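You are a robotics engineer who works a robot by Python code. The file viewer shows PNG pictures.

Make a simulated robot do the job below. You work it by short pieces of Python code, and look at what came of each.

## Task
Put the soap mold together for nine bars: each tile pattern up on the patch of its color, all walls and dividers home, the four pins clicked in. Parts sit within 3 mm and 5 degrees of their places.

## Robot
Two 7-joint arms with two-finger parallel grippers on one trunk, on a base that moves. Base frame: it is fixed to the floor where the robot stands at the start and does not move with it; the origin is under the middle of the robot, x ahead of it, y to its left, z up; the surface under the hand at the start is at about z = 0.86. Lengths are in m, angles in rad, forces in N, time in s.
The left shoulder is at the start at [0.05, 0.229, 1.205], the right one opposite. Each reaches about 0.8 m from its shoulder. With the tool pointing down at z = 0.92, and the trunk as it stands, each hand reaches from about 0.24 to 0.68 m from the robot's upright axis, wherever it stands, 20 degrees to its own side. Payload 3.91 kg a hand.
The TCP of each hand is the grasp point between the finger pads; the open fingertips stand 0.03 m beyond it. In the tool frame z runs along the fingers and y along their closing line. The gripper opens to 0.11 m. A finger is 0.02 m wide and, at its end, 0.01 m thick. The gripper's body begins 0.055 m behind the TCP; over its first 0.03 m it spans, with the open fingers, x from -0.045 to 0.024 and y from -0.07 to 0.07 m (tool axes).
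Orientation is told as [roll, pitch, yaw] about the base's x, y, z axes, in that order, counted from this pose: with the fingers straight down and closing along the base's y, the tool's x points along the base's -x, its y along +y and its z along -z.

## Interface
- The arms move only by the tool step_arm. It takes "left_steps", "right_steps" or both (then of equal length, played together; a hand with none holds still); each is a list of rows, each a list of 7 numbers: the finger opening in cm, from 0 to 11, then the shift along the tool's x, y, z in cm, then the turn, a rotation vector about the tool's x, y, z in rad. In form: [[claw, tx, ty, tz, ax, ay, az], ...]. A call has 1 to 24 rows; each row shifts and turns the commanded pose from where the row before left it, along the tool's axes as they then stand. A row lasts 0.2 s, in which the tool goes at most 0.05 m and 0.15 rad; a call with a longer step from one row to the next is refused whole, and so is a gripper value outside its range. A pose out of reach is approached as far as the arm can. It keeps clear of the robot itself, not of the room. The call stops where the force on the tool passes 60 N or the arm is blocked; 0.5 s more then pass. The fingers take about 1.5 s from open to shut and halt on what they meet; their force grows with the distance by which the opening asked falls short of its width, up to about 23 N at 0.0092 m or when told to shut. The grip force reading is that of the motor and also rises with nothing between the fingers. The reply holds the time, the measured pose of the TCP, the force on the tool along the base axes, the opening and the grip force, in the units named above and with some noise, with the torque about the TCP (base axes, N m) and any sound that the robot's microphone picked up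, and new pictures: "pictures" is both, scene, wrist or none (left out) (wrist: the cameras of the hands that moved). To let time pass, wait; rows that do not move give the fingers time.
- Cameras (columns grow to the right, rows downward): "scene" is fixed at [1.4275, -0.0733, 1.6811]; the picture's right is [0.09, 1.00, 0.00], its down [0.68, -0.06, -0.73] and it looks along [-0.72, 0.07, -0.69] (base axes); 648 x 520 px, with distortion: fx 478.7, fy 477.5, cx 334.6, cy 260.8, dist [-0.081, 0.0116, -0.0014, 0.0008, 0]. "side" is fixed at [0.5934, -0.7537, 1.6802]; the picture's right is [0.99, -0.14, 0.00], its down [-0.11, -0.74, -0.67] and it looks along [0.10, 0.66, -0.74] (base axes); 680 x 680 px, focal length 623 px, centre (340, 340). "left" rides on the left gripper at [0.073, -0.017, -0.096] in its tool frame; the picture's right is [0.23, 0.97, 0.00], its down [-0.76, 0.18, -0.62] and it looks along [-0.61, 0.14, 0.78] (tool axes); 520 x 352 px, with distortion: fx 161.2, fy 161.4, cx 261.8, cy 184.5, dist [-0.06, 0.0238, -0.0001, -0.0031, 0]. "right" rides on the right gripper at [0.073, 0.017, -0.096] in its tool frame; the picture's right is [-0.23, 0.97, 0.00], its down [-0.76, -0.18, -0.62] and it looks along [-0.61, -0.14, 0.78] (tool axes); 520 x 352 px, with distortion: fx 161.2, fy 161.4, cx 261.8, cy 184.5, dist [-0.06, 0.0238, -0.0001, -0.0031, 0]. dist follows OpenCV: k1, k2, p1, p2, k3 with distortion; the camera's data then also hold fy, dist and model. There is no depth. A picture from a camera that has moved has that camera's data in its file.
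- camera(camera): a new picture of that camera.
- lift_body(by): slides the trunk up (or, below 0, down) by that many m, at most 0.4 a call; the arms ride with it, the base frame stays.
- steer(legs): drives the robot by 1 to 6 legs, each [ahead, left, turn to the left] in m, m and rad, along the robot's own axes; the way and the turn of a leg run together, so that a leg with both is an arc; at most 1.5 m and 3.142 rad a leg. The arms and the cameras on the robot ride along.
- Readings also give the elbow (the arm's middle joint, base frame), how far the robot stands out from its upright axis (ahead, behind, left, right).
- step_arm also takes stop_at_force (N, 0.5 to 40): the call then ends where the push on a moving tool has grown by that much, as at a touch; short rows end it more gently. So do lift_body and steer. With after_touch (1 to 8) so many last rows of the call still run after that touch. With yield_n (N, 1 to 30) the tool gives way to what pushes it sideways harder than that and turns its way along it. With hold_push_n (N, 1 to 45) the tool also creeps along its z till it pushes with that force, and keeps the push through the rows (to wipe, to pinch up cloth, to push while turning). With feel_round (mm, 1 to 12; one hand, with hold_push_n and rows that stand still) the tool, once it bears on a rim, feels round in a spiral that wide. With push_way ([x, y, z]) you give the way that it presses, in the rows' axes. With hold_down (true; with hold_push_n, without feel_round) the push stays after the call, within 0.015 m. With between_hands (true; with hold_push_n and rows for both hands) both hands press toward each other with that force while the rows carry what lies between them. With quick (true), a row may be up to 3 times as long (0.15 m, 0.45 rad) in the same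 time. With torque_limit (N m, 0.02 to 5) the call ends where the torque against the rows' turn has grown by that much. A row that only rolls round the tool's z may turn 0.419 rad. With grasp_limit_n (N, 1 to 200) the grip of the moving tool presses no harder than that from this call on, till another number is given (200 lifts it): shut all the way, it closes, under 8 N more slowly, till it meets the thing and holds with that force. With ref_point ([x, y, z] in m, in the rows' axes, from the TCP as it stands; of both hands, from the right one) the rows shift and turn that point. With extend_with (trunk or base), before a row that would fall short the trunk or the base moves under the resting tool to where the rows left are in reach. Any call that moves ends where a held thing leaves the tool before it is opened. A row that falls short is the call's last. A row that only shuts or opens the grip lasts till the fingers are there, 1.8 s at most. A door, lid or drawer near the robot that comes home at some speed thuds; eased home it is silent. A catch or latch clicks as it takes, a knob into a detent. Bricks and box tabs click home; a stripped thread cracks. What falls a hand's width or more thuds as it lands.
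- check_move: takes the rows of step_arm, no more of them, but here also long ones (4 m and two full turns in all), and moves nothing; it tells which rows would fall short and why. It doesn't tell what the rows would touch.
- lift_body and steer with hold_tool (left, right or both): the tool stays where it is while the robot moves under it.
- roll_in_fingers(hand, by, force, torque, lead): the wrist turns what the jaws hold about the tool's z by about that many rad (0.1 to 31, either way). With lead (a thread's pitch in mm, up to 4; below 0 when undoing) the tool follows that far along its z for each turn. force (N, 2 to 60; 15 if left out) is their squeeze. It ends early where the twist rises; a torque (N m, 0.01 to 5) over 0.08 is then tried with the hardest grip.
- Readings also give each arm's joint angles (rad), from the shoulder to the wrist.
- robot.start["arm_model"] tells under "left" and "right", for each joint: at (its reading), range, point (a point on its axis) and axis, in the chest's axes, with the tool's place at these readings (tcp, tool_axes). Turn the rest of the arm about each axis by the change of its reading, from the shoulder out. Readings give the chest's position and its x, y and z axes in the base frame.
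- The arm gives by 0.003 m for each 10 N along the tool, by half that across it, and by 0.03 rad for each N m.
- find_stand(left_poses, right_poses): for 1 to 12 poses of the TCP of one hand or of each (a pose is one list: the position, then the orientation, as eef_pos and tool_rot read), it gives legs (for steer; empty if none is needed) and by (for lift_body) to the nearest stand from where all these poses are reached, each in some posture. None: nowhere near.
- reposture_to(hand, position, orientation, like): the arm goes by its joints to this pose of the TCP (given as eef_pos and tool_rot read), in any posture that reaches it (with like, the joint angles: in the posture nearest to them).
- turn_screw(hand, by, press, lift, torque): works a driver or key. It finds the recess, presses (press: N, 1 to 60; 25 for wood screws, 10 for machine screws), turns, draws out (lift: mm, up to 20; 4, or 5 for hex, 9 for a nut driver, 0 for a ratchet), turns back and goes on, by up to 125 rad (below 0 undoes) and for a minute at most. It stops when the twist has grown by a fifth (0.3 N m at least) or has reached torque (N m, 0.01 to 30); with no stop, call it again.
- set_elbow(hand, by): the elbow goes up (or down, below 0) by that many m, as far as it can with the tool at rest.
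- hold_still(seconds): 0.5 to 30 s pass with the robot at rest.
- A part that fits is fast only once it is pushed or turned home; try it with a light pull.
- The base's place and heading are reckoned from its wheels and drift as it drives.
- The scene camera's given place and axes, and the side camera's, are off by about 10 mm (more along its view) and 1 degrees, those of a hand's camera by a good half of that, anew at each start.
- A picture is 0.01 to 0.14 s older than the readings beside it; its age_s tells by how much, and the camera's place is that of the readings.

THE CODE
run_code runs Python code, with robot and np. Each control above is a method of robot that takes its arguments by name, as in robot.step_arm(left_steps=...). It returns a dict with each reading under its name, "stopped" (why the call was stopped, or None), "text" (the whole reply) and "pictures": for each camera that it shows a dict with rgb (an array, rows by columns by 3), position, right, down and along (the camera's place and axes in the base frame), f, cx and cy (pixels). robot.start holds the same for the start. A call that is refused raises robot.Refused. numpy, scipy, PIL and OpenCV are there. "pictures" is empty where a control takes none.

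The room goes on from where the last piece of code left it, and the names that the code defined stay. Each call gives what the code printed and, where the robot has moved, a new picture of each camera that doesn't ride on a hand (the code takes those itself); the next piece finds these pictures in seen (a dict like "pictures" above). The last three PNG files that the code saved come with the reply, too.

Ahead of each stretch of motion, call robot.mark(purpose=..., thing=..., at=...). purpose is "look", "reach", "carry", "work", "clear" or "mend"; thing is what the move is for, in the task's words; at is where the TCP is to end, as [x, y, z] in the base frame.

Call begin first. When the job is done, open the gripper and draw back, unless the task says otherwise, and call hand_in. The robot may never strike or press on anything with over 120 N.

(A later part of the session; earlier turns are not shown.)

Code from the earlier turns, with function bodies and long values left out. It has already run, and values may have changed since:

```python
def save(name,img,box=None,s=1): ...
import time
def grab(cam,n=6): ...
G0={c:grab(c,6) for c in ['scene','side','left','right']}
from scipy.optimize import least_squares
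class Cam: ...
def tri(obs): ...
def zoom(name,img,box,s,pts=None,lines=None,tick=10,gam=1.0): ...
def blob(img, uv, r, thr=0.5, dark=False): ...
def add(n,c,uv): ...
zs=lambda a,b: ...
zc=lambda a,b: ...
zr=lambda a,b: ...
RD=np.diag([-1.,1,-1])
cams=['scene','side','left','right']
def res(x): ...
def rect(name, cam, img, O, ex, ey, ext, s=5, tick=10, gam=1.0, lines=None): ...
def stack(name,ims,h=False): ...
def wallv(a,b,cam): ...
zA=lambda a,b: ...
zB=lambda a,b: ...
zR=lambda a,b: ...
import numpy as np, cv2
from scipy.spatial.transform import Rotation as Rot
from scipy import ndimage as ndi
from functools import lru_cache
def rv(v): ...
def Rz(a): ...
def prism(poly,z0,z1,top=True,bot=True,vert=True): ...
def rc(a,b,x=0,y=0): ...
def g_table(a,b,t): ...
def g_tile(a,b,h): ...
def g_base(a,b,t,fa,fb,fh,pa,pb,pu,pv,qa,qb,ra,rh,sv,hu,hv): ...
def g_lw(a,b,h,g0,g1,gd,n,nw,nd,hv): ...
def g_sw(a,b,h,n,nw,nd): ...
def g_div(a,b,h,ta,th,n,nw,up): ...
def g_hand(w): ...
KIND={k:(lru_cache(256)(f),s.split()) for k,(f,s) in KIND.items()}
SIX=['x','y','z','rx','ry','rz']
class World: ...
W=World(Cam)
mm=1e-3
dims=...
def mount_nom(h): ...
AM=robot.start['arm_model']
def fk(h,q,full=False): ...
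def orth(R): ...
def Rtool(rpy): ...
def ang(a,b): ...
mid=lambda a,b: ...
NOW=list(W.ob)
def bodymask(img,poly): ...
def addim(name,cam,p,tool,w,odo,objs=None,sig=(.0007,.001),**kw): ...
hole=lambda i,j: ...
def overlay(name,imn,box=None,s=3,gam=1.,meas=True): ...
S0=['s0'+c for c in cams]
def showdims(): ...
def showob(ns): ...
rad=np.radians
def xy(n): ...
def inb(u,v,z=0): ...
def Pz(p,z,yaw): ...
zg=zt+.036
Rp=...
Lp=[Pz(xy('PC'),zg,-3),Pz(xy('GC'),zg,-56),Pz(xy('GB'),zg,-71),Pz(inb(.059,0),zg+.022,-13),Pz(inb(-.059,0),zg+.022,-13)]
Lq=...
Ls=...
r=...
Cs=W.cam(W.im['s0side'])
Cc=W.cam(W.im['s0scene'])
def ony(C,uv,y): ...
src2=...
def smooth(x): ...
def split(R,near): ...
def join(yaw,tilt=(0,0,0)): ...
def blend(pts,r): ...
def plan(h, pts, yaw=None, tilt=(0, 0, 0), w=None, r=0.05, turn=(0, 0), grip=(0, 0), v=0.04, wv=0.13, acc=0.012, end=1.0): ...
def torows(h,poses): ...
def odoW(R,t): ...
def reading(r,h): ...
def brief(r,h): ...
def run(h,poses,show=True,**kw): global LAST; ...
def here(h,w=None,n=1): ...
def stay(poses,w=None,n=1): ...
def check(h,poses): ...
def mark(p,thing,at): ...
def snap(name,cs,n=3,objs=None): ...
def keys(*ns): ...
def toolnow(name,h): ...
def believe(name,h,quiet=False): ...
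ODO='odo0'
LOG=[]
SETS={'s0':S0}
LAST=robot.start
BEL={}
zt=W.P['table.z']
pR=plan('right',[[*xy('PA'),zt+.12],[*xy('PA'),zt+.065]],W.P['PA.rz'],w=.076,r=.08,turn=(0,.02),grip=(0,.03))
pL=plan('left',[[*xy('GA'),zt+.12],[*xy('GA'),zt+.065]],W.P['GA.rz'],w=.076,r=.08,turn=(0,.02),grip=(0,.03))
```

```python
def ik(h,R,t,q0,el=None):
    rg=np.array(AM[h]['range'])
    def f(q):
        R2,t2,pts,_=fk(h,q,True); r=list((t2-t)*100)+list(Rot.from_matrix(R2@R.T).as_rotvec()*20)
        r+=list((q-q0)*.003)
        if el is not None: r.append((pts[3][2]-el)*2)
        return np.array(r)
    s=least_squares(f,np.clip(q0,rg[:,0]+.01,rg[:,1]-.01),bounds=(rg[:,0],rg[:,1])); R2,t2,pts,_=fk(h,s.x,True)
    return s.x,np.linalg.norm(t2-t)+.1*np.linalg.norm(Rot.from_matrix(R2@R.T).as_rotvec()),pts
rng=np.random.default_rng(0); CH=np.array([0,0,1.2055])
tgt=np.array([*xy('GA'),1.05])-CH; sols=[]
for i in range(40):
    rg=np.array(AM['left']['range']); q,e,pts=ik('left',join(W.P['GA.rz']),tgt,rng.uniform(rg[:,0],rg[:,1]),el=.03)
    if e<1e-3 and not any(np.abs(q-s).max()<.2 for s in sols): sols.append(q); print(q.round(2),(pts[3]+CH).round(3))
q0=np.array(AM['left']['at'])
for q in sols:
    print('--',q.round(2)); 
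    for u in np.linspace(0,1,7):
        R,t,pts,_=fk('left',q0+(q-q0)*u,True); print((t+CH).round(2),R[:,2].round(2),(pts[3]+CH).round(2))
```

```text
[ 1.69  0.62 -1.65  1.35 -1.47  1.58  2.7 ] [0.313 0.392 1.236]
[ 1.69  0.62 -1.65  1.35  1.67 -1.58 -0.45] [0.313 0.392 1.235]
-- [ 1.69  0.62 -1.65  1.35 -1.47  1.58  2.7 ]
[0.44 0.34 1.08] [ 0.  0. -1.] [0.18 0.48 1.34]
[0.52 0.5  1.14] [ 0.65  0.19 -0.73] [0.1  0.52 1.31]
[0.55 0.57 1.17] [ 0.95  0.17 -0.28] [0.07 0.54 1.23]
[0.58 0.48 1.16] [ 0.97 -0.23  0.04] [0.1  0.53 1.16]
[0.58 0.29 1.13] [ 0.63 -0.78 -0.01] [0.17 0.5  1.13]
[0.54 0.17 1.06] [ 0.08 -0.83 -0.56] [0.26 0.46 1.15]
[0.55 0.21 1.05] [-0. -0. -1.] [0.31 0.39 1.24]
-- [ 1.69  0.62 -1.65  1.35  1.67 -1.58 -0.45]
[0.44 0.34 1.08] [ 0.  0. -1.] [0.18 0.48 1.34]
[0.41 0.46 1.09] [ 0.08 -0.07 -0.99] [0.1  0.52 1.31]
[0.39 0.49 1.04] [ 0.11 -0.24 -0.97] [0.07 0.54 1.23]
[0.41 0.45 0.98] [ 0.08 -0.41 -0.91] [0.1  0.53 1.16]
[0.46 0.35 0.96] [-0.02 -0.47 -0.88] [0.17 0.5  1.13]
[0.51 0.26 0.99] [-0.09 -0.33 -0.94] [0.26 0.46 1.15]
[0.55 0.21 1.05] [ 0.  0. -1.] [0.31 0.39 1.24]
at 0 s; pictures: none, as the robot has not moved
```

```python
mark('reach','pink tile',[*xy('PA'),zt+.036])
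r=run('right',pR)
print(r['text'])
s=snap('a1',['right','side','scene'])
W.fit(s,keys('a1.right'))
believe('a1','right')
for n in s: W.report(n)
overlay('a.png','a1right',None,3)
```

```text
t=2.6 right stopped: None pos [ 471.  -190.9  922.8] yaw -9.17 tilt [-0.06  0.11] F [-0.5, 0.3, 1.1] Tq [-0.01, 0.0, 0.02] w 0.0759 grip 0.0 q [1.382, 0.744, -1.6, 1.702, -1.73, 1.435, -2.011] elbow [0.2889, -0.4257, 1.1553] chest [-0.0, -0.0004, 1.2038]
   > right joints allow a turn about the tool's z of: [5.061, -0.873]
t: 2.6
left_eef_pos: [0.4367, 0.3381, 1.0796]
left_tool_rot: [0.0, -0.001, 0.001]
left_wrist_force: [-0.3, -1.0, -0.5]
left_torque: [0.0, 0.01, 0.01]
left_gripper_width: 0.11
left_grasp_force: 0.0
left_joint angles: [-0.656, 2.19, 0.576, 1.815, 2.007, -1.3, 0.552]
left_elbow: [0.1752, 0.4763, 1.3408]
right_eef_pos: [0.471, -0.1909, 0.9228]
right_tool_rot: [-0.001, 0.002, -0.16]
right_wrist_force: [-0.5, 0.3, 1.1]
right_torque: [-0.01, 0.0, 0.02]
right_gripper_width: 0.0759
right_grasp_force: 0.0
right_joint angles: [1.382, 0.744, -1.6, 1.702, -1.73, 1.435, -2.011]
right_elbow: [0.2889, -0.4257, 1.1553]
right joints allow a turn about the tool's z of: [5.061, -0.873]
trunk travel left (down, up): [-0.425, 0.078]
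robot x, y, heading: [-0.0007, 0.0001, -0.003]
stands out: [0.518, 0.295, 0.549, 0.487]
chest position: [-0.0, -0.0004, 1.2038]
chest axes: [[1.0, 0.0, 0.0], [0.0, 1.0, 0.0], [0.0, 0.0, 1.0]]
seen - believed [-1.28 -1.66 -1.42] [-0.13  0.02 -0.18]  seen - read [-1.18 -0.55 -0.03] [-0.08 -0.11 -0.06]
a1right 1019 edges med 0.16 px; table:432/0.19 base:298/0.14 PA:106/0.13 PB:4/0.06 PC:14/0.29 GB:30/0.16 GC:42/0.10 LW1:62/0.07 SW1:31/0.34
a1side 2990 edges med 0.10 px; table:738/0.15 base:801/0.11 PA:5/0.08 PB:59/0.07 PC:36/0.09 GA:55/0.05 GB:57/0.09 GC:56/0.08 GD:47/0.08 BA:81/0.06 BB:69/0.09 LW1:333/0.10 LW2:328/0.05 SW2:84/0.09 D4:2/0.09 rack:151/0.13 block:88/0.08
a1scene 2357 edges med 0.10 px; table:737/0.19 base:450/0.08 PA:23/0.09 PB:41/0.07 PC:45/0.10 GA:43/0.12 GB:47/0.07 GC:59/0.09 GD:67/0.06 BA:30/0.15 BB:53/0.11 LW1:154/0.07 LW2:230/0.10 SW1:78/0.09 SW2:89/0.07 D1:2/0.03 D2:3/0.09 D3:8/0.02 D4:8/0.04 rack:53/0.05 block:137/0.13
at 3 s; pictures: scene, side, a.png
```

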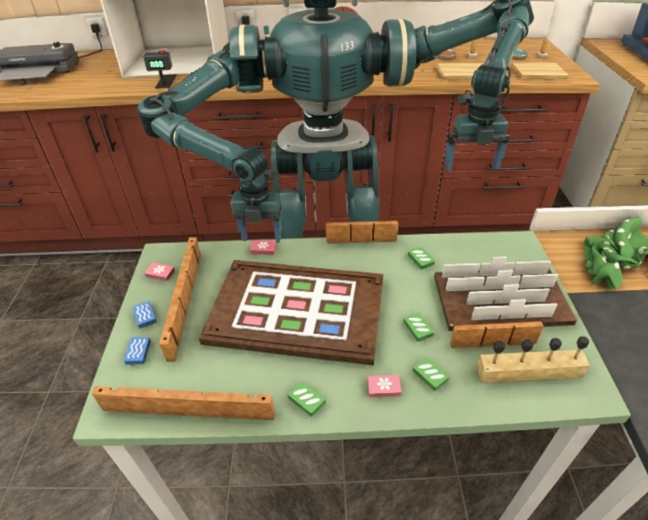

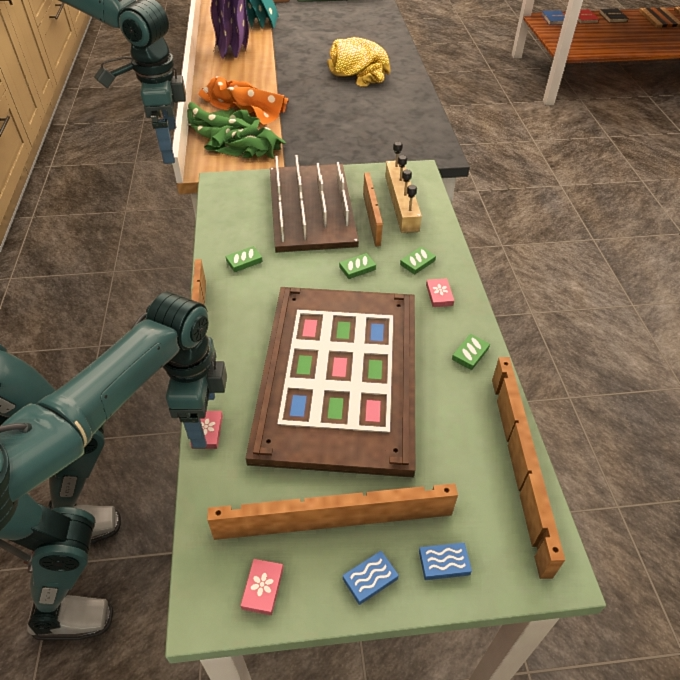

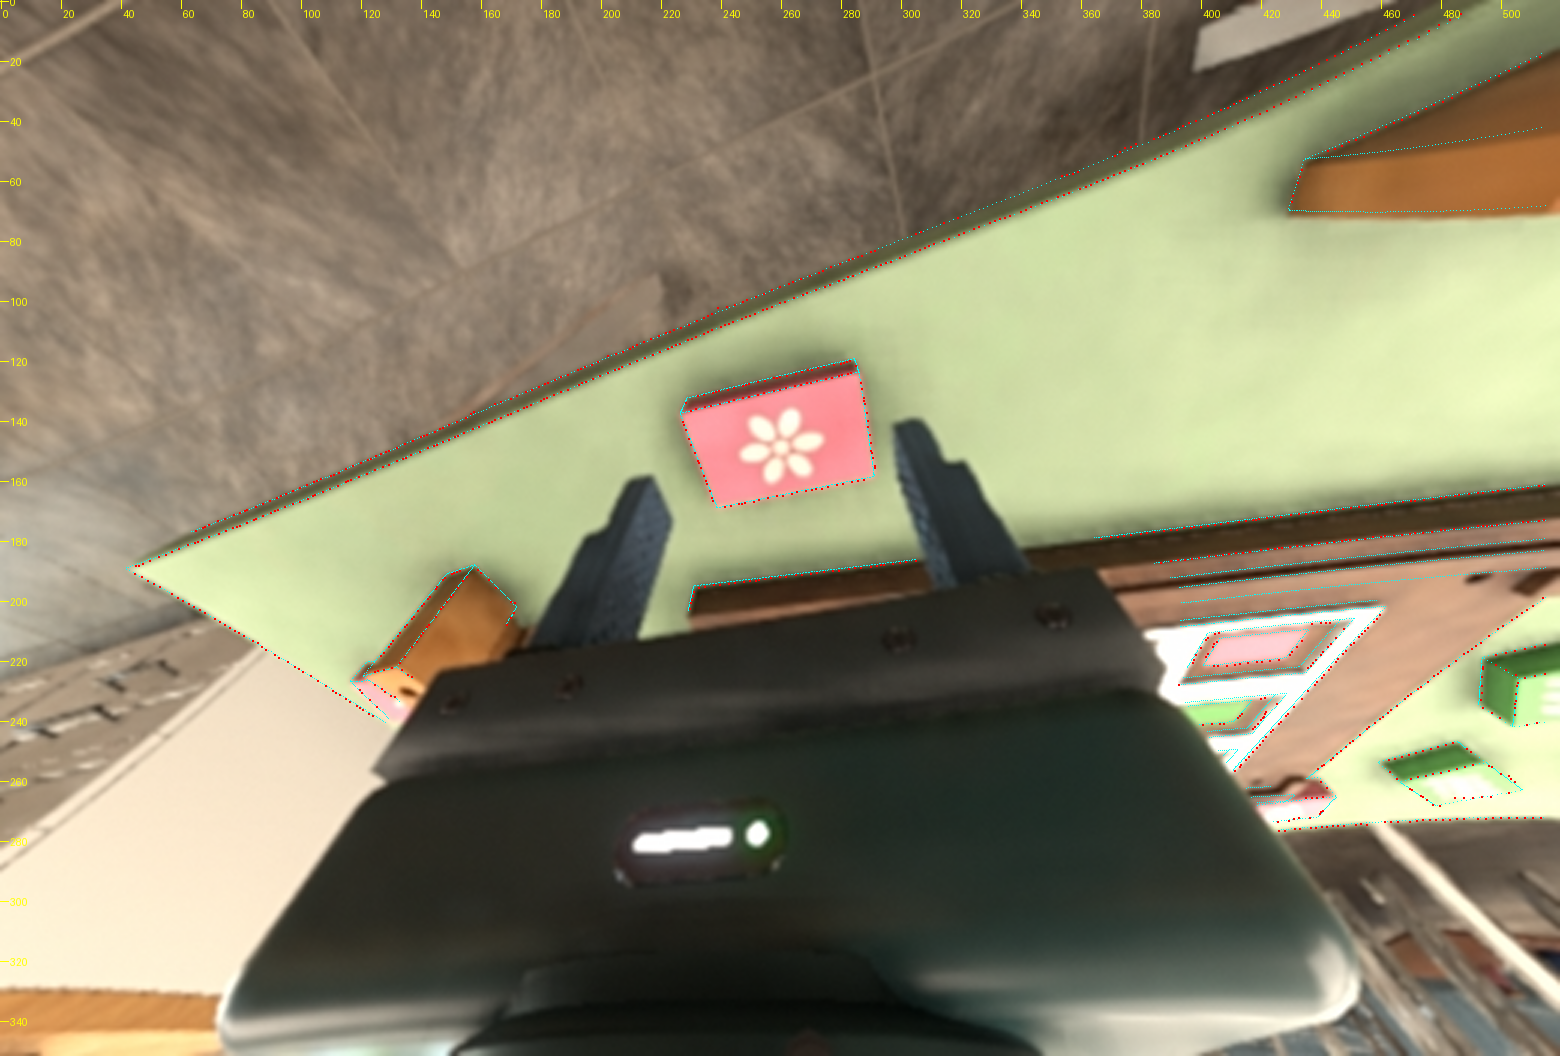

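```python
def allfit(ims,sched=((2.5,1.),(1.5,.6),(1.5,.5)),others=()):
    t0=time.time(); W.fit(ims,None,sched,others); print('fit %.0fs'%(time.time()-t0))
KEEP=S0+['a1right']
allfit(KEEP,((4,2.),(2.5,1.),(1.5,.6),(1.5,.5)))
for n in KEEP: W.report(n)
def showob(ns):
    for n in ns: print(n,(W.v(n)[:3]*1e3).round(2),np.degrees(W.v(n)[3:]).round(2),'sd',np.round([W.sd.get(n+'.'+k,0)*(1e3 if len(k)==1 else 57.3) for k in SIX],2))
showdims(); showob(['table','base','PA','SW1','cam.right','cam.left','a1.right','s0.right','s0.left'])
overlay('a.png','a1right',(190,100,350,210),9)
overlay('b.png','a1right',(370,0,520,290),5)
```

```text
fit 11s
s0scene 2360 edges med 0.10 px; table:753/0.18 base:437/0.08 PA:23/0.07 PB:40/0.07 PC:45/0.09 GA:43/0.10 GB:48/0.06 GC:59/0.10 GD:68/0.05 BA:30/0.13 BB:52/0.12 LW1:154/0.06 LW2:232/0.09 SW1:78/0.11 SW2:94/0.07 D1:2/0.09 D2:3/0.18 D3:6/0.01 D4:6/0.05 rack:51/0.06 block:136/0.13 | pts [-0.1, 0.0, 0.0, 0.1, -0.1, 0.0, 0.0, 0.1, -0.1, 0.2, -0.2, 0.4, -0.1, 0.1, -0.1, 0.1, 0.6, -0.5, 0.9, -0.3, 0.4, -0.2]
s0side 3098 edges med 0.10 px; table:769/0.15 base:809/0.11 PA:44/0.06 PB:58/0.06 PC:36/0.08 GA:56/0.06 GB:57/0.09 GC:54/0.07 GD:47/0.07 BA:77/0.07 BB:68/0.10 LW1:328/0.10 LW2:328/0.05 SW1:63/0.16 SW2:82/0.05 D4:2/0.35 rack:134/0.12 block:86/0.07 | pts [-0.1, 0.2, 0.1, 0.1, 0.0, 0.2, -0.0, 0.2, -0.1, -0.2, -0.3, -0.3, -0.1, -0.2, -0.1, -0.1, -1.0, -1.1, -0.9, -0.1, -0.1, -0.2]
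s0left 776 edges med 0.11 px; table:298/0.14 base:150/0.07 GA:17/0.10 SW1:187/0.09 D1:9/0.04 D2:2/0.80 rack:113/0.14 | pts [0.9, 0.3, 1.0, 0.2, -1.3, 0.2, -0.5, -1.1]
s0right 837 edges med 0.14 px; table:343/0.20 base:156/0.07 PA:15/0.49 PB:22/0.17 GA:26/0.24 LW1:31/0.19 SW1:107/0.09 D1:6/0.47 D2:3/1.53 D3:4/0.11 D4:2/0.77 rack:122/0.08 | pts [-0.2, 0.0, -0.2, 0.2, 0.6, -0.3, -0.0, 1.8, -0.6, 0.1, -1.1, 0.6]
a1right 1088 edges med 0.11 px; table:437/0.15 base:299/0.11 PA:107/0.08 PB:5/0.02 PC:14/0.22 GB:30/0.08 GC:40/0.08 LW1:61/0.05 SW1:95/0.08
T.a=278.60(0.40) T.b=523.11(0.74) T.t=29.88(0.35) t.a=19.83(0.04) t.b=30.74(0.06) t.h=13.90(0.08) B.a=124.82(0.19) B.b=184.54(0.27) B.t=20.28(0.15) B.fa=85.87(0.16) B.fb=123.92(0.21) B.fh=3.72(0.07) B.pa=20.37(0.09) B.pb=31.22(0.07) B.pu=58.81(0.09) B.pv=83.87(0.12) B.qa=10.85(0.05) B.qb=19.96(0.05) B.ra=105.00(2.00) B.rh=6.00(2.00) B.sv=167.00(2.00) B.hu=95.49(0.19) B.hv=152.85(0.26) L.a=166.54(0.24) L.b=8.86(0.04) L.h=60.03(0.13) L.g0=123.40(0.21) L.g1=136.51(0.26) L.gd=6.41(0.10) L.n=43.60(0.64) L.nw=2.43(0.28) L.nd=5.07(0.19) S.a=91.98(0.17) S.b=5.83(0.03) S.h=59.98(0.16) S.n=29.81(0.35) DL.a=127.91(0.42) DS.a=90.44(1.09) D.b=1.36(0.38) D.h=56.88(1.49) D.ta=16.19(0.52) D.th=19.39(1.49) D.nw=2.40(0.40) R.a=84.75(0.17) R.b=142.13(0.24) R.h=15.93(0.18) K.a=20.01(0.10) K.b=104.83(0.20) K.h=40.06(0.20) P.h=96.85(1.45) P.c=8.65(1.45) F.x=8.63(0.35) F.z=28.81(0.77)
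table [717.77   3.19 859.34] [ 0.    0.   -2.32] sd [0.64 0.6  0.82 0.   0.   0.09]
base [ 692.93 -107.53  881.3 ] [  0.     0.   -13.11] sd [0.69 0.62 0.81 0.   0.   0.09]
PA [ 472.42 -189.27    0.  ] [ 0.    0.   -8.92] sd [0.68 0.64 0.   0.   0.   0.18]
SW1 [463.04  66.46   0.  ] [  0.     0.   -92.65] sd [0.5  0.5  0.   0.   0.   0.09]
cam.right [  2.26   5.07 -11.72] [ 0.35 -0.6  -0.01] sd [0.51 0.48 0.77 0.04 0.05 0.09]
cam.left [-8.94  3.16  2.95] [ 0.39 -0.1  -1.42] sd [0.51 0.46 0.82 0.07 0.08 0.1 ]
a1.right [-0.2  -0.21  0.09] [-0.03 -0.02 -0.03] sd [0.52 0.5  0.5  0.04 0.05 0.04]
s0.right [ 0.01  0.75 -0.6 ] [0.02 0.02 0.03] sd [0.47 0.47 0.5  0.04 0.05 0.04]
s0.left [-0.14 -0.5   0.53] [-0.    0.    0.01] sd [0.56 0.55 0.6  0.06 0.06 0.06]
at 3 s; pictures: a.png, b.png
```

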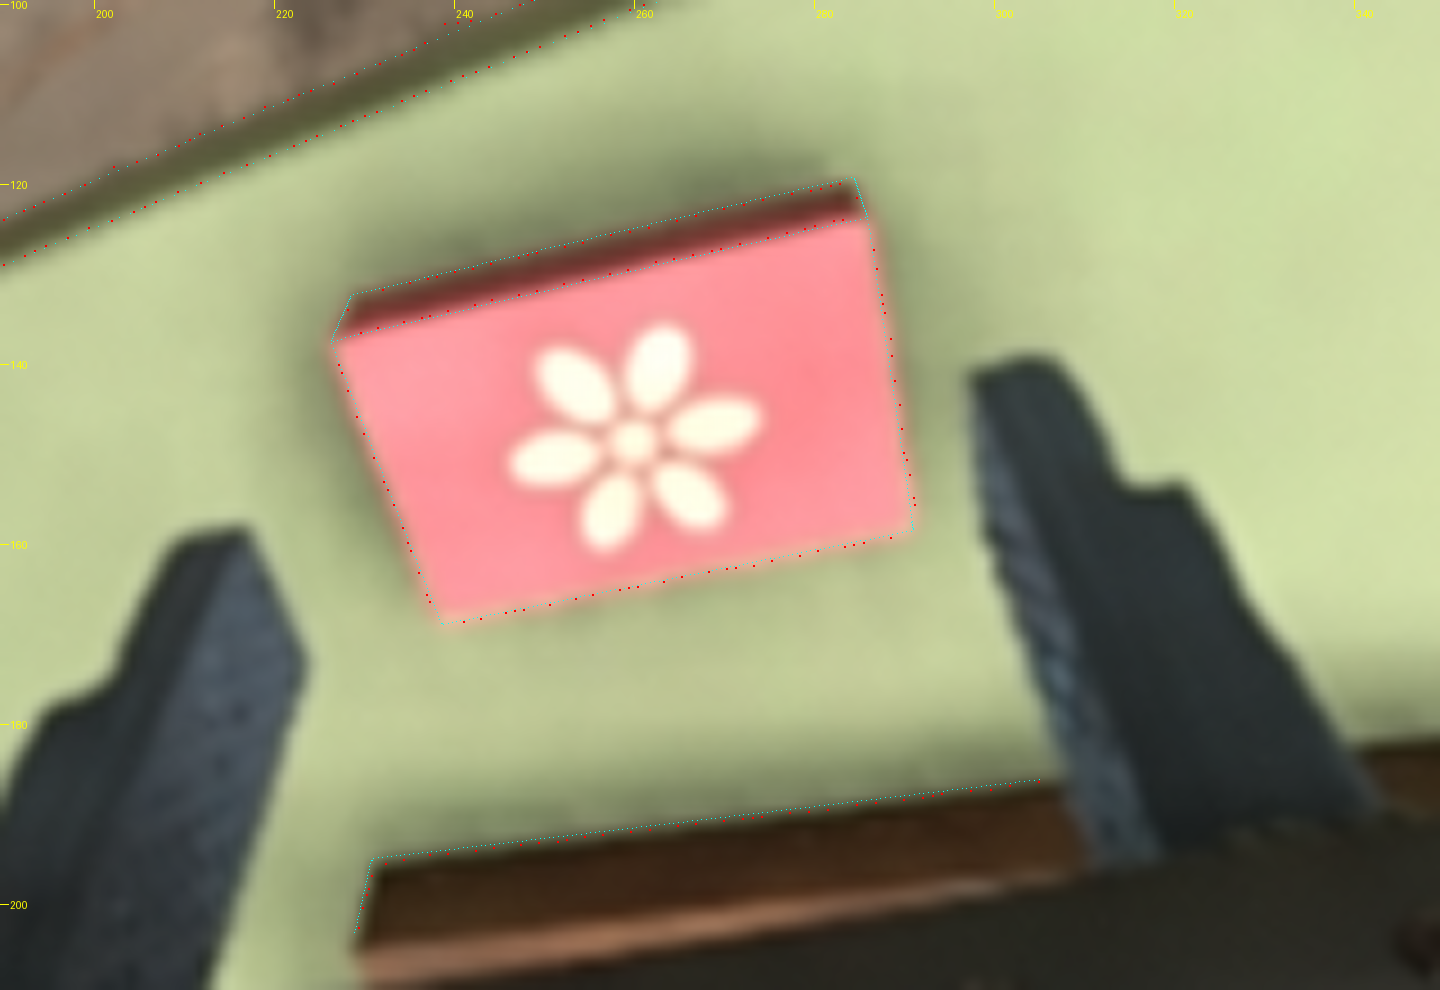

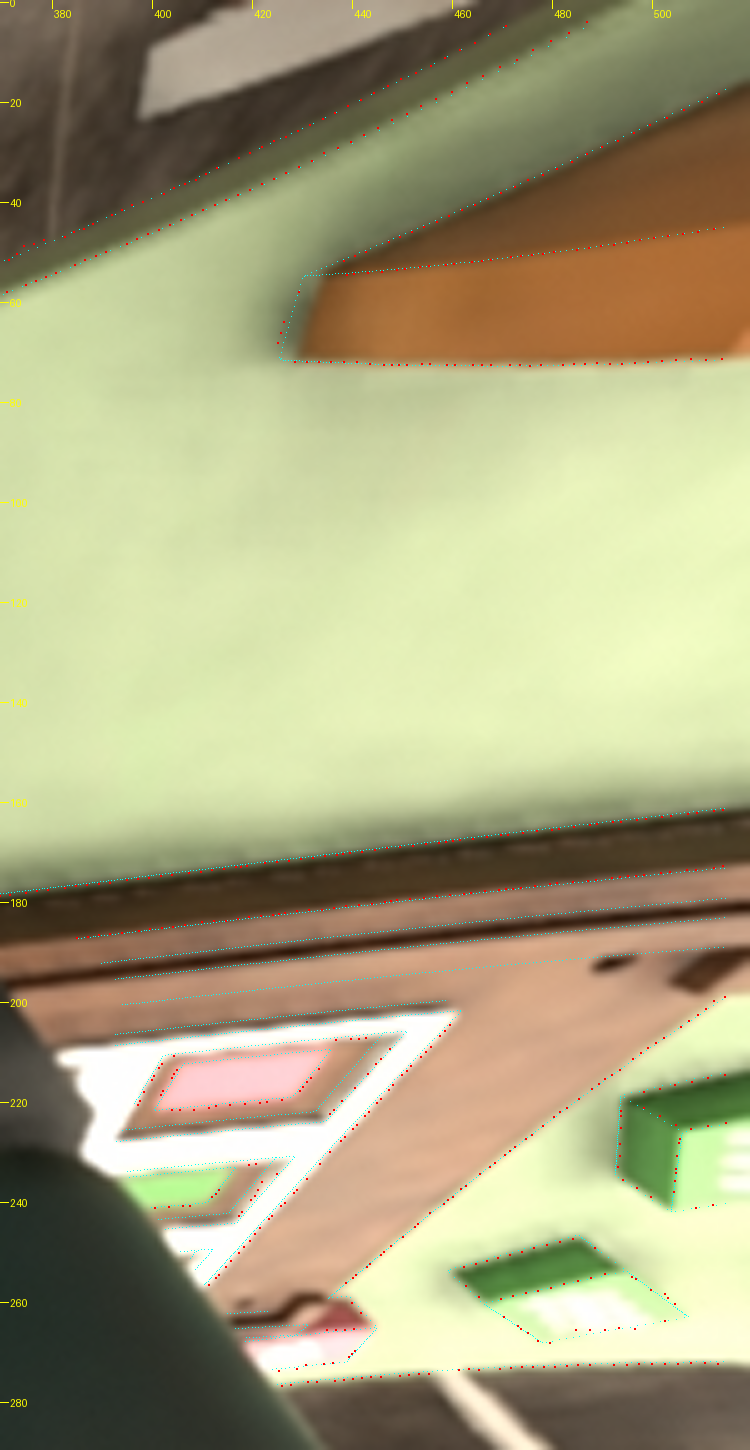

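```python
def taper(E,z0,z1,a,da,b=None,db=0):
    E=E.copy(); k=(E[...,2]<=z0+1e-9)
    E[...,0]-=k*np.sign(E[...,0])*da*(abs(E[...,0])>a-1e-9)
    if b: E[...,1]-=k*np.sign(E[...,1])*db*(abs(E[...,1])>b-1e-9)
    return E
def g_tile2(a,b,h,c): return taper(prism(rc(a,b),0,h),0,h,a,c,b,c),[(-a+max(c,0),a-max(c,0),-b+max(c,0),b-max(c,0),0,h),(-a,a,-b,b,h-.001,h)],None
def g_sw2(a,b,h,n,nw,nd,ca,cb):
    E,B,_=g_sw(a,b,h,n,nw,nd); B=[(max(q[0],-a+ca),min(q[1],a-ca),max(q[2],-b+cb),min(q[3],b-cb),q[4],q[5]) for q in B]+[(q[0],q[1],q[2],q[3],h-.002,h) for q in B]
    return taper(E,0,h,a,ca,b,cb),B,None
KIND['tile']=(lru_cache(256)(g_tile2),'t.a t.b t.h t.c'.split()); KIND['sw']=(lru_cache(256)(g_sw2),'S.a S.b S.h S.n L.nw L.nd S.ca S.cb'.split())
for k,v in{'t.c':0,'S.ca':2,'S.cb':0}.items(): dims[k]=v; W.set(k,v*mm,.002)
W.P['L.n']=.042; W.prior['L.n']=(.042,.0001)
def fingerpts(imn,h,uv):
    im=W.im[imn]; w=im['w'][h]
    im['pts']=im.get('pts',[])+[(h,(lambda sx,sy:lambda P:(sx*P['F.x'],sy*w/2,P['F.z']))(sx,sy),np.array(q),.6) for (sx,sy),q in uv.items()]
z9=lambda a,b:(190+(a+.5)/9-.5,100+(b+.5)/9-.5)
fingerpts('a1right','right',{(1,-1):z9(247,524),(-1,-1):z9(311,662),(1,1):z9(968,372)})
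allfit(KEEP,((3,1.5),(2,.7),(1.5,.5)))
showdims(); showob(['table','base','PA','SW1','cam.right','a1.right']); W.report('a1right')
believe('a1','right'); zt=W.P['table.z']
GZ=.0355
p=plan('right',[[*xy('PA'),zt+.052],[*xy('PA'),zt+GZ]],W.P['PA.rz'],r=.006,turn=(0,.015),v=.015,acc=.006,w=.074)
r=run('right',p)
```

```text
fit 9s
T.a=278.68(0.38) T.b=523.13(0.70) T.t=29.47(0.35) t.a=19.90(0.05) t.b=30.80(0.06) t.h=13.96(0.08) B.a=124.83(0.18) B.b=184.54(0.26) B.t=20.23(0.15) B.fa=85.90(0.15) B.fb=123.94(0.21) B.fh=3.72(0.07) B.pa=20.32(0.09) B.pb=31.18(0.07) B.pu=58.81(0.09) B.pv=83.86(0.12) B.qa=10.88(0.05) B.qb=19.99(0.05) B.ra=105.00(2.00) B.rh=6.00(2.00) B.sv=167.00(2.00) B.hu=95.48(0.19) B.hv=152.84(0.25) L.a=166.53(0.23) L.b=8.86(0.04) L.h=60.08(0.12) L.g0=123.41(0.20) L.g1=136.51(0.25) L.gd=6.39(0.10) L.n=42.01(0.10) L.nw=2.60(0.23) L.nd=5.04(0.16) S.a=92.67(0.24) S.b=5.79(0.04) S.h=59.97(0.16) S.n=29.94(0.36) DL.a=127.80(0.39) DS.a=90.08(0.67) D.b=1.50(0.37) D.h=55.50(2.00) D.ta=15.95(0.41) D.th=18.00(2.00) D.nw=2.40(0.40) R.a=84.73(0.16) R.b=142.10(0.23) R.h=15.87(0.18) K.a=20.02(0.10) K.b=104.80(0.19) K.h=40.13(0.20) P.h=96.87(1.45) P.c=8.63(1.45) F.x=8.92(0.27) F.z=28.57(0.75) t.c=0.23(0.06) S.ca=2.30(0.28) S.cb=-0.25(0.09)
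table [717.86   3.21 859.24] [ 0.    0.   -2.29] sd [0.61 0.54 0.81 0.   0.   0.08]
base [ 693.01 -107.41  881.21] [  0.     0.   -13.07] sd [0.64 0.55 0.8  0.   0.   0.08]
PA [ 472.49 -189.38    0.  ] [ 0.    0.   -8.91] sd [0.61 0.57 0.   0.   0.   0.18]
SW1 [463.1   66.94   0.  ] [  0.     0.   -92.58] sd [0.47 0.45 0.   0.   0.   0.09]
cam.right [  2.19   4.87 -11.43] [ 0.36 -0.61 -0.05] sd [0.4  0.34 0.72 0.04 0.05 0.09]
a1.right [-0.19 -0.16  0.26] [-0.03 -0.03 -0.02] sd [0.51 0.5  0.49 0.04 0.05 0.04]
a1right 1082 edges med 0.12 px; table:436/0.16 base:297/0.12 PA:103/0.06 PB:4/0.03 PC:14/0.22 GB:29/0.09 GC:40/0.08 LW1:63/0.06 SW1:96/0.25 | pts [0.4, -0.0, 0.1, -0.6, -0.7, 0.3]
seen - believed [0.99 0.39 0.28] [0.05 0.08 0.04]  seen - read [-0.19 -0.16  0.26] [-0.03 -0.03 -0.02]
t=3.9 right stopped: None pos [ 472.2 -188.8  895.8] yaw -8.77 tilt [-0.06  0.23] F [0.3, -0.7, 1.1] Tq [-0.02, 0.04, -0.01] w 0.0742 grip 0.1 q [1.335, 0.721, -1.621, 1.662, -1.766, 1.388, -2.025] elbow [0.2885, -0.4163, 1.1441] chest [-0.0, -0.0004, 1.2038]
   > right joints allow a turn about the tool's z of: [5.061, -0.873]
at 4 s; pictures: scene, side
```

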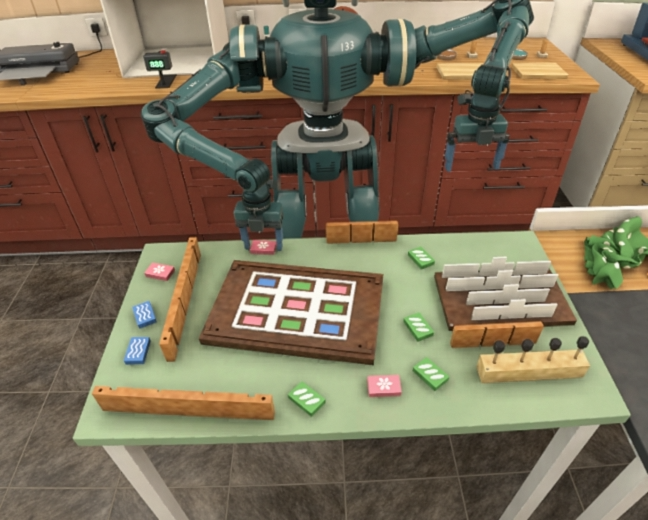

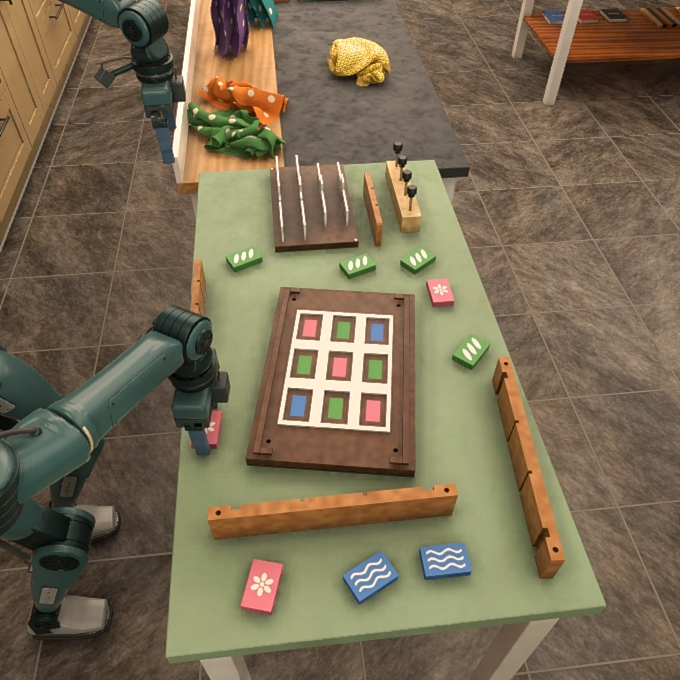

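```python
s=snap('a2',['right','side','scene'])
W.fit(s,keys('a2.right')); believe('a2','right')
print('tcp above table',BEL['right']['t'][2]-zt)
def fingerlines(imn,h,z=None):
    im=W.im[imn]; C=W.cam(im); R,t=W.tool(im,h); w=im['w'][h]/2; L=[]
    for s_ in(-1,1):
        for y in(w,w+.01): L.append(C.proj(np.array([[.01,s_*y,0],[.01,s_*y,.03],[-.01,s_*y,.03],[-.01,s_*y,0]])@R.T+t))
    return L
i1=zoom(None,W.im['a2side']['img'],(180,400,235,465),12,lines=fingerlines('a2side','right'))
i2=zoom(None,W.im['a2scene']['img'],(232,215,297,262),14,lines=fingerlines('a2scene','right'))
stack('a.png',[i1,i2],True)
zoom('b.png',W.im['a2right']['img'],(190,110,350,210),9,lines=fingerlines('a2right','right'))
```

```text
seen - believed [0.01 1.27 1.79] [-0.1   0.22  0.11]  seen - read [-0.41  0.67  0.95] [-0.05  0.05 -0.02]
tcp above table 0.03728777641542902
at 4 s; pictures: a.png, b.png
```

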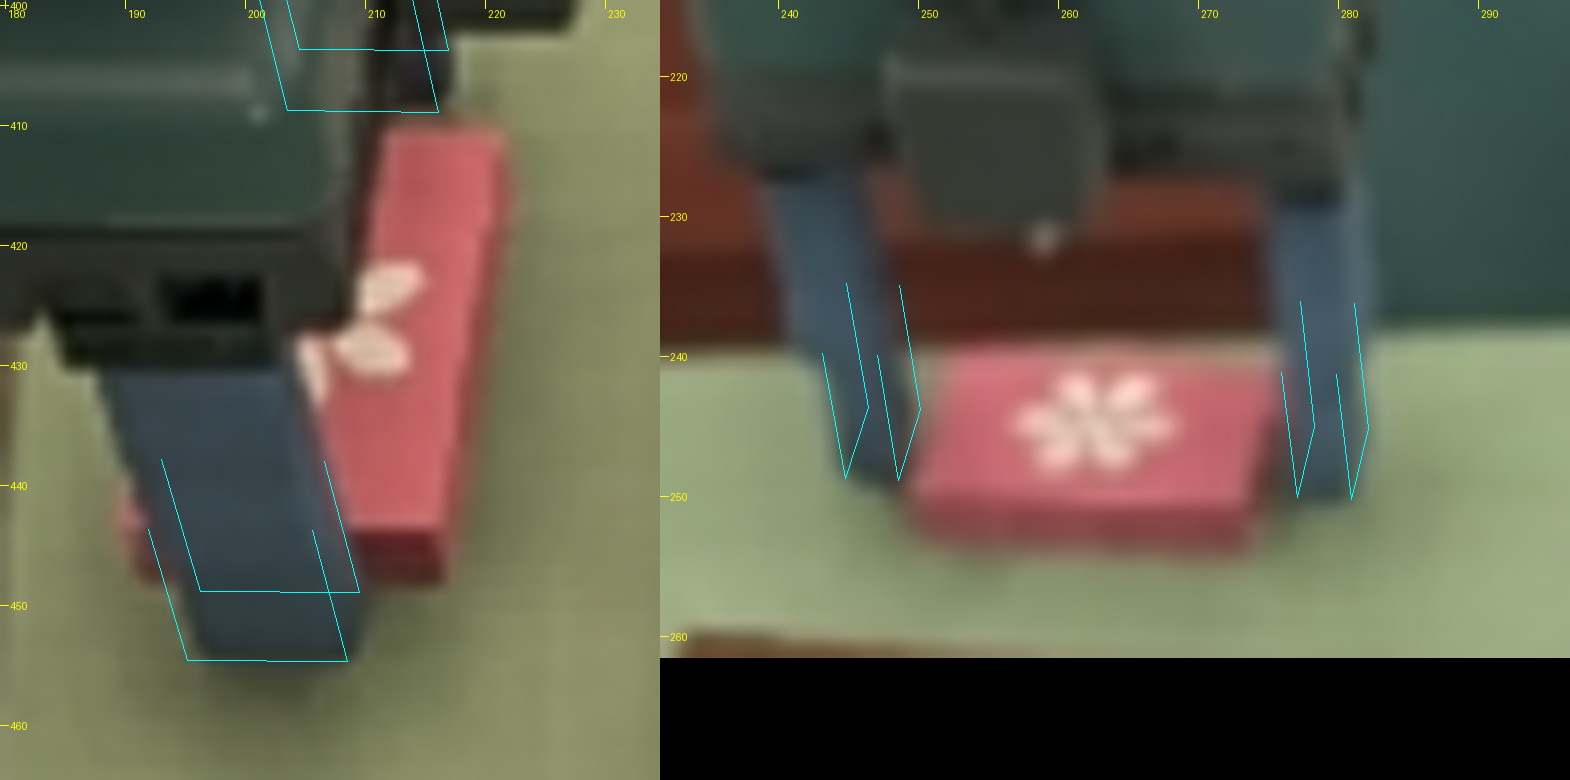

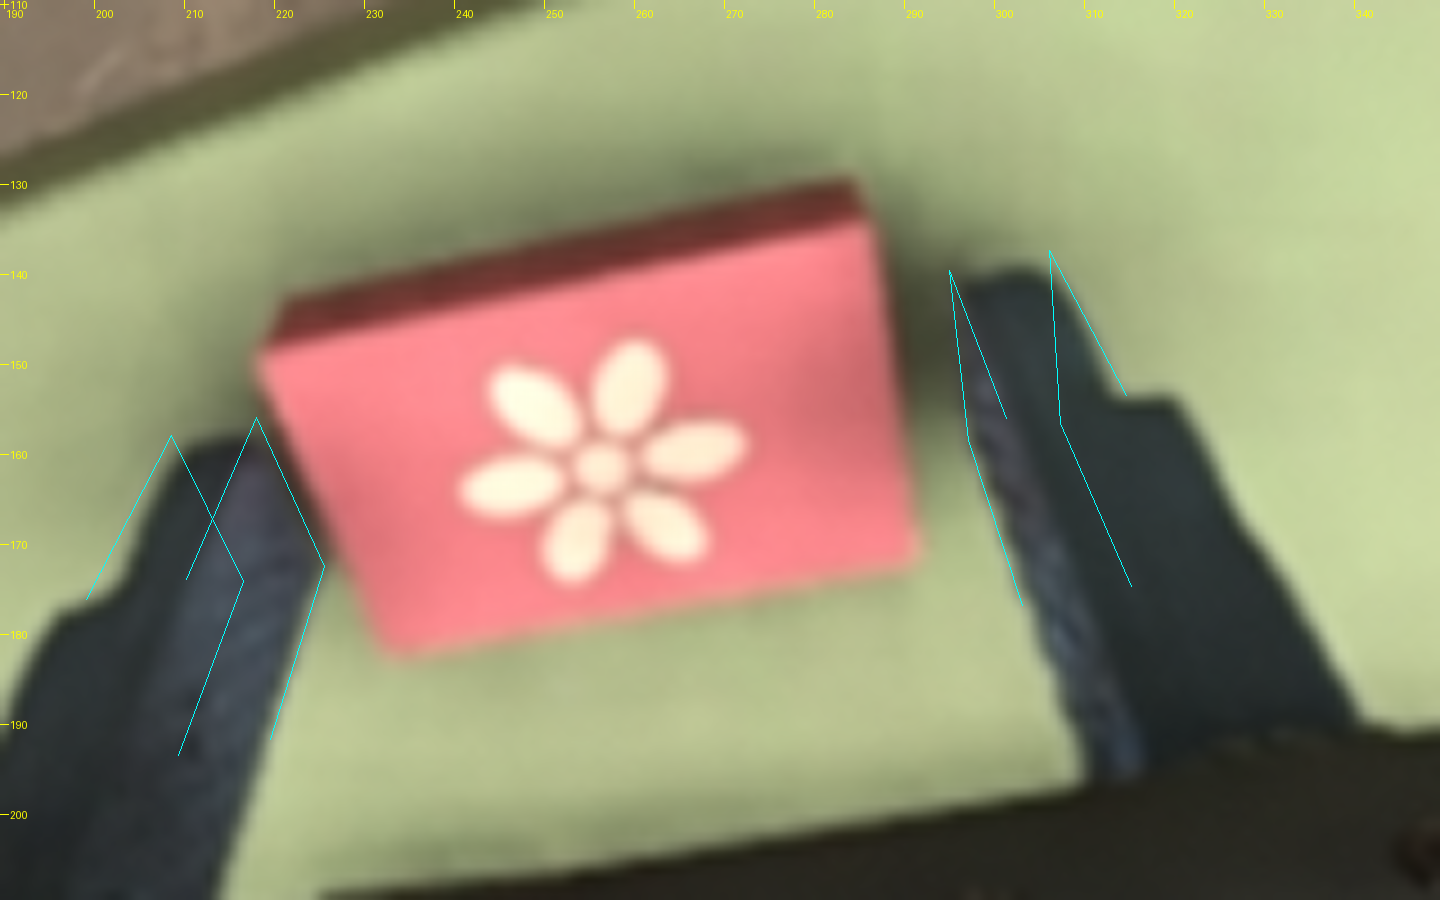

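```python
r=run('right',here('right',0.0))
s=snap('a3',['right'])
W.add('PAh','tile','right',[0,0,-.0373,0,0,0],[.003,.002,.003,.03,.03,.03])
W.im['a3right']['objs']=[n if n!='PA' else 'PAh' for n in NOW]
W.fit(s,keys('a3.right','PAh')); believe('a3','right'); showob(['PAh']); W.report('a3right')
def fkw(r,h):
    R,t=fk(h,r[h+'_joint angles']); Rb_=np.array(r['chest axes']).T; return odoW(Rb_@R,Rb_@t+r['chest position'])
for n in['a1','a2','a3']:
    im=W.im[n+'right']; R,t=toolnow(n,'right'); Rf,tf=fkw(im['r'],'right'); Cc=im['c0']; Rm,tm=W.mount['right']; R2=Cc.R@Rm.T
    print(n,'seen',(t*1e3).round(1),'fk',(tf*1e3).round(1),'read',np.array(im['r']['right_eef_pos'])*1e3,'camread',((Cc.pos-R2@tm)*1e3).round(1),'fkrot',np.degrees(Rot.from_matrix(Rf@R.T).as_rotvec()).round(2))
print([ (l[1][0]*1e3).round(1) for l in LOG])
overlay('a.png','a3right',(190,110,350,210),9)
```

```text
t=5.0 right stopped: None pos [ 472.2 -188.5  895.9] yaw -8.82 tilt [ 0.   -0.23] F [0.3, 0.6, -0.3] Tq [-0.01, 0.03, -0.02] w 0.0609 grip 23.2 q [1.335, 0.724, -1.621, 1.669, -1.775, 1.382, -2.018] elbow [0.2885, -0.4163, 1.1441] chest [-0.0, -0.0004, 1.2038]
   > right joints allow a turn about the tool's z of: [5.061, -0.873]
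seen - believed [-0.03 -0.14 -0.95] [ 0.   -0.49 -0.04]  seen - read [-0.13 -0.63  0.57] [-0.03 -0.08 -0.01]
PAh [  0.18  -0.22 -36.97] [-0.28  0.42  0.2 ] sd [0.21 0.15 0.31 0.61 0.35 0.3 ]
a3right 1046 edges med 0.15 px; table:454/0.18 base:347/0.15 PAh:69/0.07 PC:9/0.25 GB:9/0.14 GC:34/0.07 LW1:71/0.09 SW1:53/0.74
a1 seen [ 471.3 -190.9  923. ] fk [ 470.9 -191.   923.8] read [ 471.  -190.9  922.8] camread [ 471.9 -190.6  922.7] fkrot [ 0.04 -0.06  0.06]
a2 seen [ 472.5 -188.1  896.5] fk [ 471.9 -189.1  895.7] read [ 472.2 -188.8  895.8] camread [ 473.6 -188.7  895.4] fkrot [-0.02  0.05  0.02]
a3 seen [ 472.5 -188.2  895.6] fk [ 472.4 -188.8  896. ] read [ 472.2 -188.5  895.9] camread [ 473.  -186.7  894.1] fkrot [ 0.05 -0.07 -0.02]
[array([ 471.6, -189.6,  924.1]), array([ 472.5, -189.4,  894.7]), array([ 472.5, -188.1,  896.5])]
at 5 s; pictures: scene, side, a.png
```

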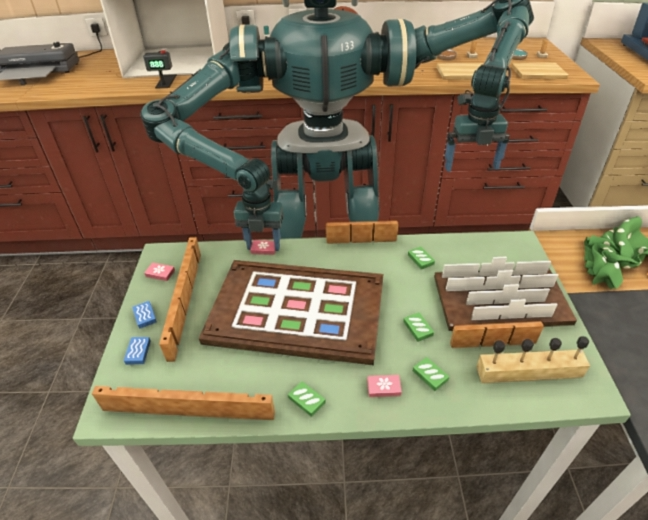

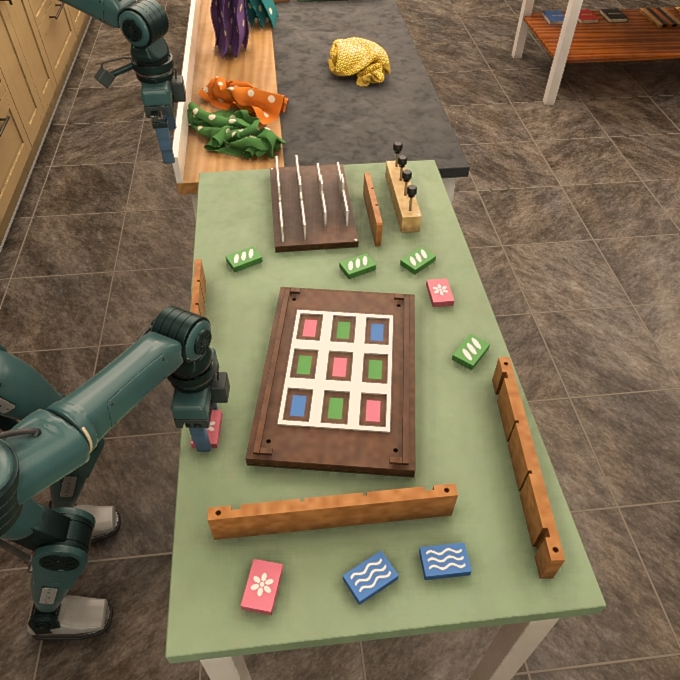

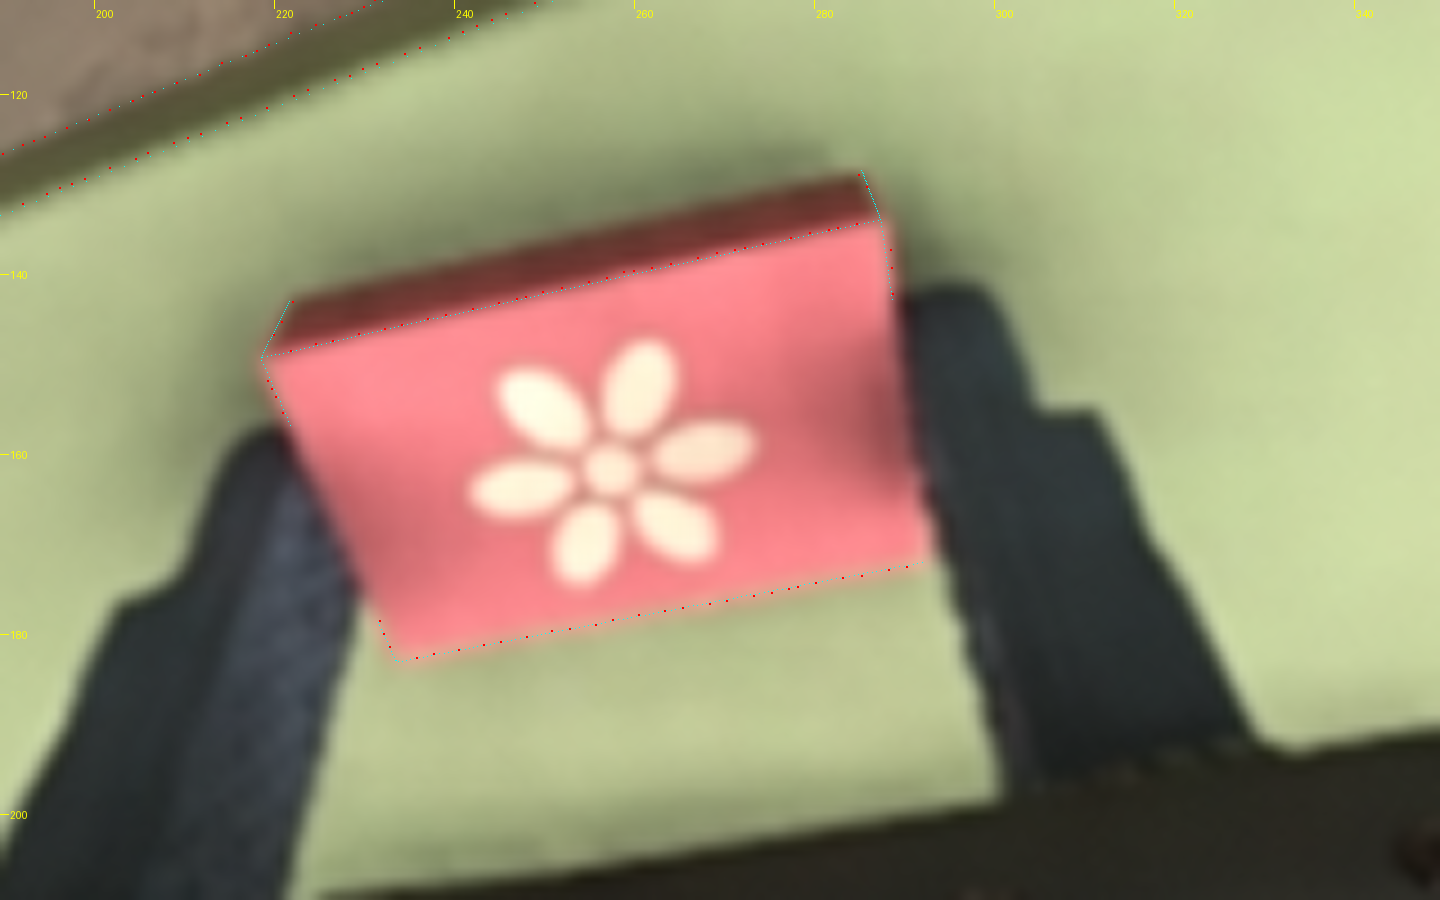

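```python
src3=r'''
def snap(name,cs,n=3,objs=None):
    r=LAST; tool={}; w={}; pics={c:grab(c,n) for c in cs}
    for h in('left','right'):
        R,t=reading(r,h); w[h]=r[h+'_gripper_width']
        if h in pics:
            Cc=Cam(pics[h]); Rm,tm=W.mount[h]; R2=Cc.R@Rm.T; t2=Cc.pos-R2@tm
            R=orth(R+R2); t=.85*t+.15*t2
        tool[h]=(R,t)
    caps=[]
    for h in('left','right'):
        ch=np.array(r['chest position']); Rb_=np.array(r['chest axes']).T; pts=fk(h,r[h+'_joint angles'],True)[2]@Rb_.T+ch
        pts=[odoW(np.eye(3),p)[1] for p in pts]; caps+=[(pts[1],pts[3],.07),(pts[3],pts[5],.058),(pts[5],pts[6],.055)]
    for c in cs:
        im=addim(name,c,pics[c],tool,w,ODO,objs,sig=(.0005,.001)); W.im[name+c]=W.im.pop(name); im['r']={k:v for k,v in r.items() if k!='pictures'}
        if c in('scene','side'): im['caps']=caps
    SETS[name]=[name+c for c in cs]
    return SETS[name]
def err(name,h):
    R,t=toolnow(name,h); b=BEL[h]; e=t-b['t']; er=Rot.from_matrix(R@b['R'].T).as_rotvec()
    print('seen - commanded',(e*1e3).round(2),np.degrees(er).round(2),' seen - read',(W.v(name+'.'+h)[:3]*1e3).round(2),np.degrees(W.v(name+'.'+h)[3:]).round(2))
    return e,er
def swap(a,b):
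    NOW[NOW.index(a)]=b
'''
exec(src3)
swap('PA','PAh')
for n in['a1','a2','a3']:
    im=W.im[n+'right']; R,t=im['tool']['right']; im['tool']['right']=(R,.7*np.array(im['r']['right_eef_pos'])+.3*t)
# the commanded pose, as summed from the start
BEL['right'].update(t=np.array([.4724,-.1884,.8958]),R=join(rad(-8.85)),yaw=rad(-8.85))
by=W.P['base.rz']; DRIVE=.315
cell=lambda i,j,z=0:inb((i-1)*W.P['B.pu'],(j-1)*W.P['B.pv'],z)
g=cell(2,0); goal=np.array([g[0]-DRIVE,g[1],zt+.11])
mark('carry','pink tile',cell(2,0,.037))
p=plan('right',[BEL['right']['t']+[0,0,.06],goal],by,r=.04,turn=(.02,0),v=.03)
r=run('right',stay(p))
mark('reach','green tile',[*xy('GA'),zt+.036])
r=robot.reposture_to(hand='left',position=[*map(float,xy('GA')),1.04],orientation=[0,0,float(W.P['GA.rz'])],like=[1.69,.62,-1.65,1.35,1.67,-1.58,-.45]); LAST=r
BEL['left'].update(t=np.array([*xy('GA'),1.04]),R=join(W.P['GA.rz']),yaw=W.P['GA.rz'])
brief(r,'left'); brief(r,'right')
```

```text
t=6.5 right stopped: None pos [ 417.  -201.6  969.2] yaw -12.83 tilt [ 0.11 -0.11] F [0.8, -1.0, -0.5] Tq [0.03, -0.01, 0.01] w 0.0609 grip 22.7 q [1.443, 0.89, -1.571, 1.972, -1.684, 1.51, -1.833] elbow [0.2605, -0.4557, 1.1778] chest [-0.0001, 0.0011, 1.2069]
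   > right joints allow a turn about the tool's z of: [4.887, -1.047]
t=11.3 left stopped: None pos [ 551.3  206.8 1039.2] yaw -67.44 tilt [0.   0.11] F [-0.4, 0.5, 0.8] Tq [0.03, -0.02, -0.02] w 0.11 grip 0.0 q [1.623, 0.62, -1.58, 1.354, 1.607, -1.602, -0.442] elbow [0.317, 0.3904, 1.2209] chest [0.0, 0.0011, 1.2067]
t=11.3 right stopped: None pos [ 417.1 -201.6  969. ] yaw -12.83 tilt [ 0.11 -0.  ] F [0.9, 0.3, -0.6] Tq [0.0, 0.02, 0.01] w 0.0609 grip 23.0 q [1.447, 0.89, -1.576, 1.972, -1.682, 1.508, -1.833] elbow [0.2586, -0.458, 1.1799] chest [0.0, 0.0011, 1.2067]
at 11 s; pictures: scene, side
```

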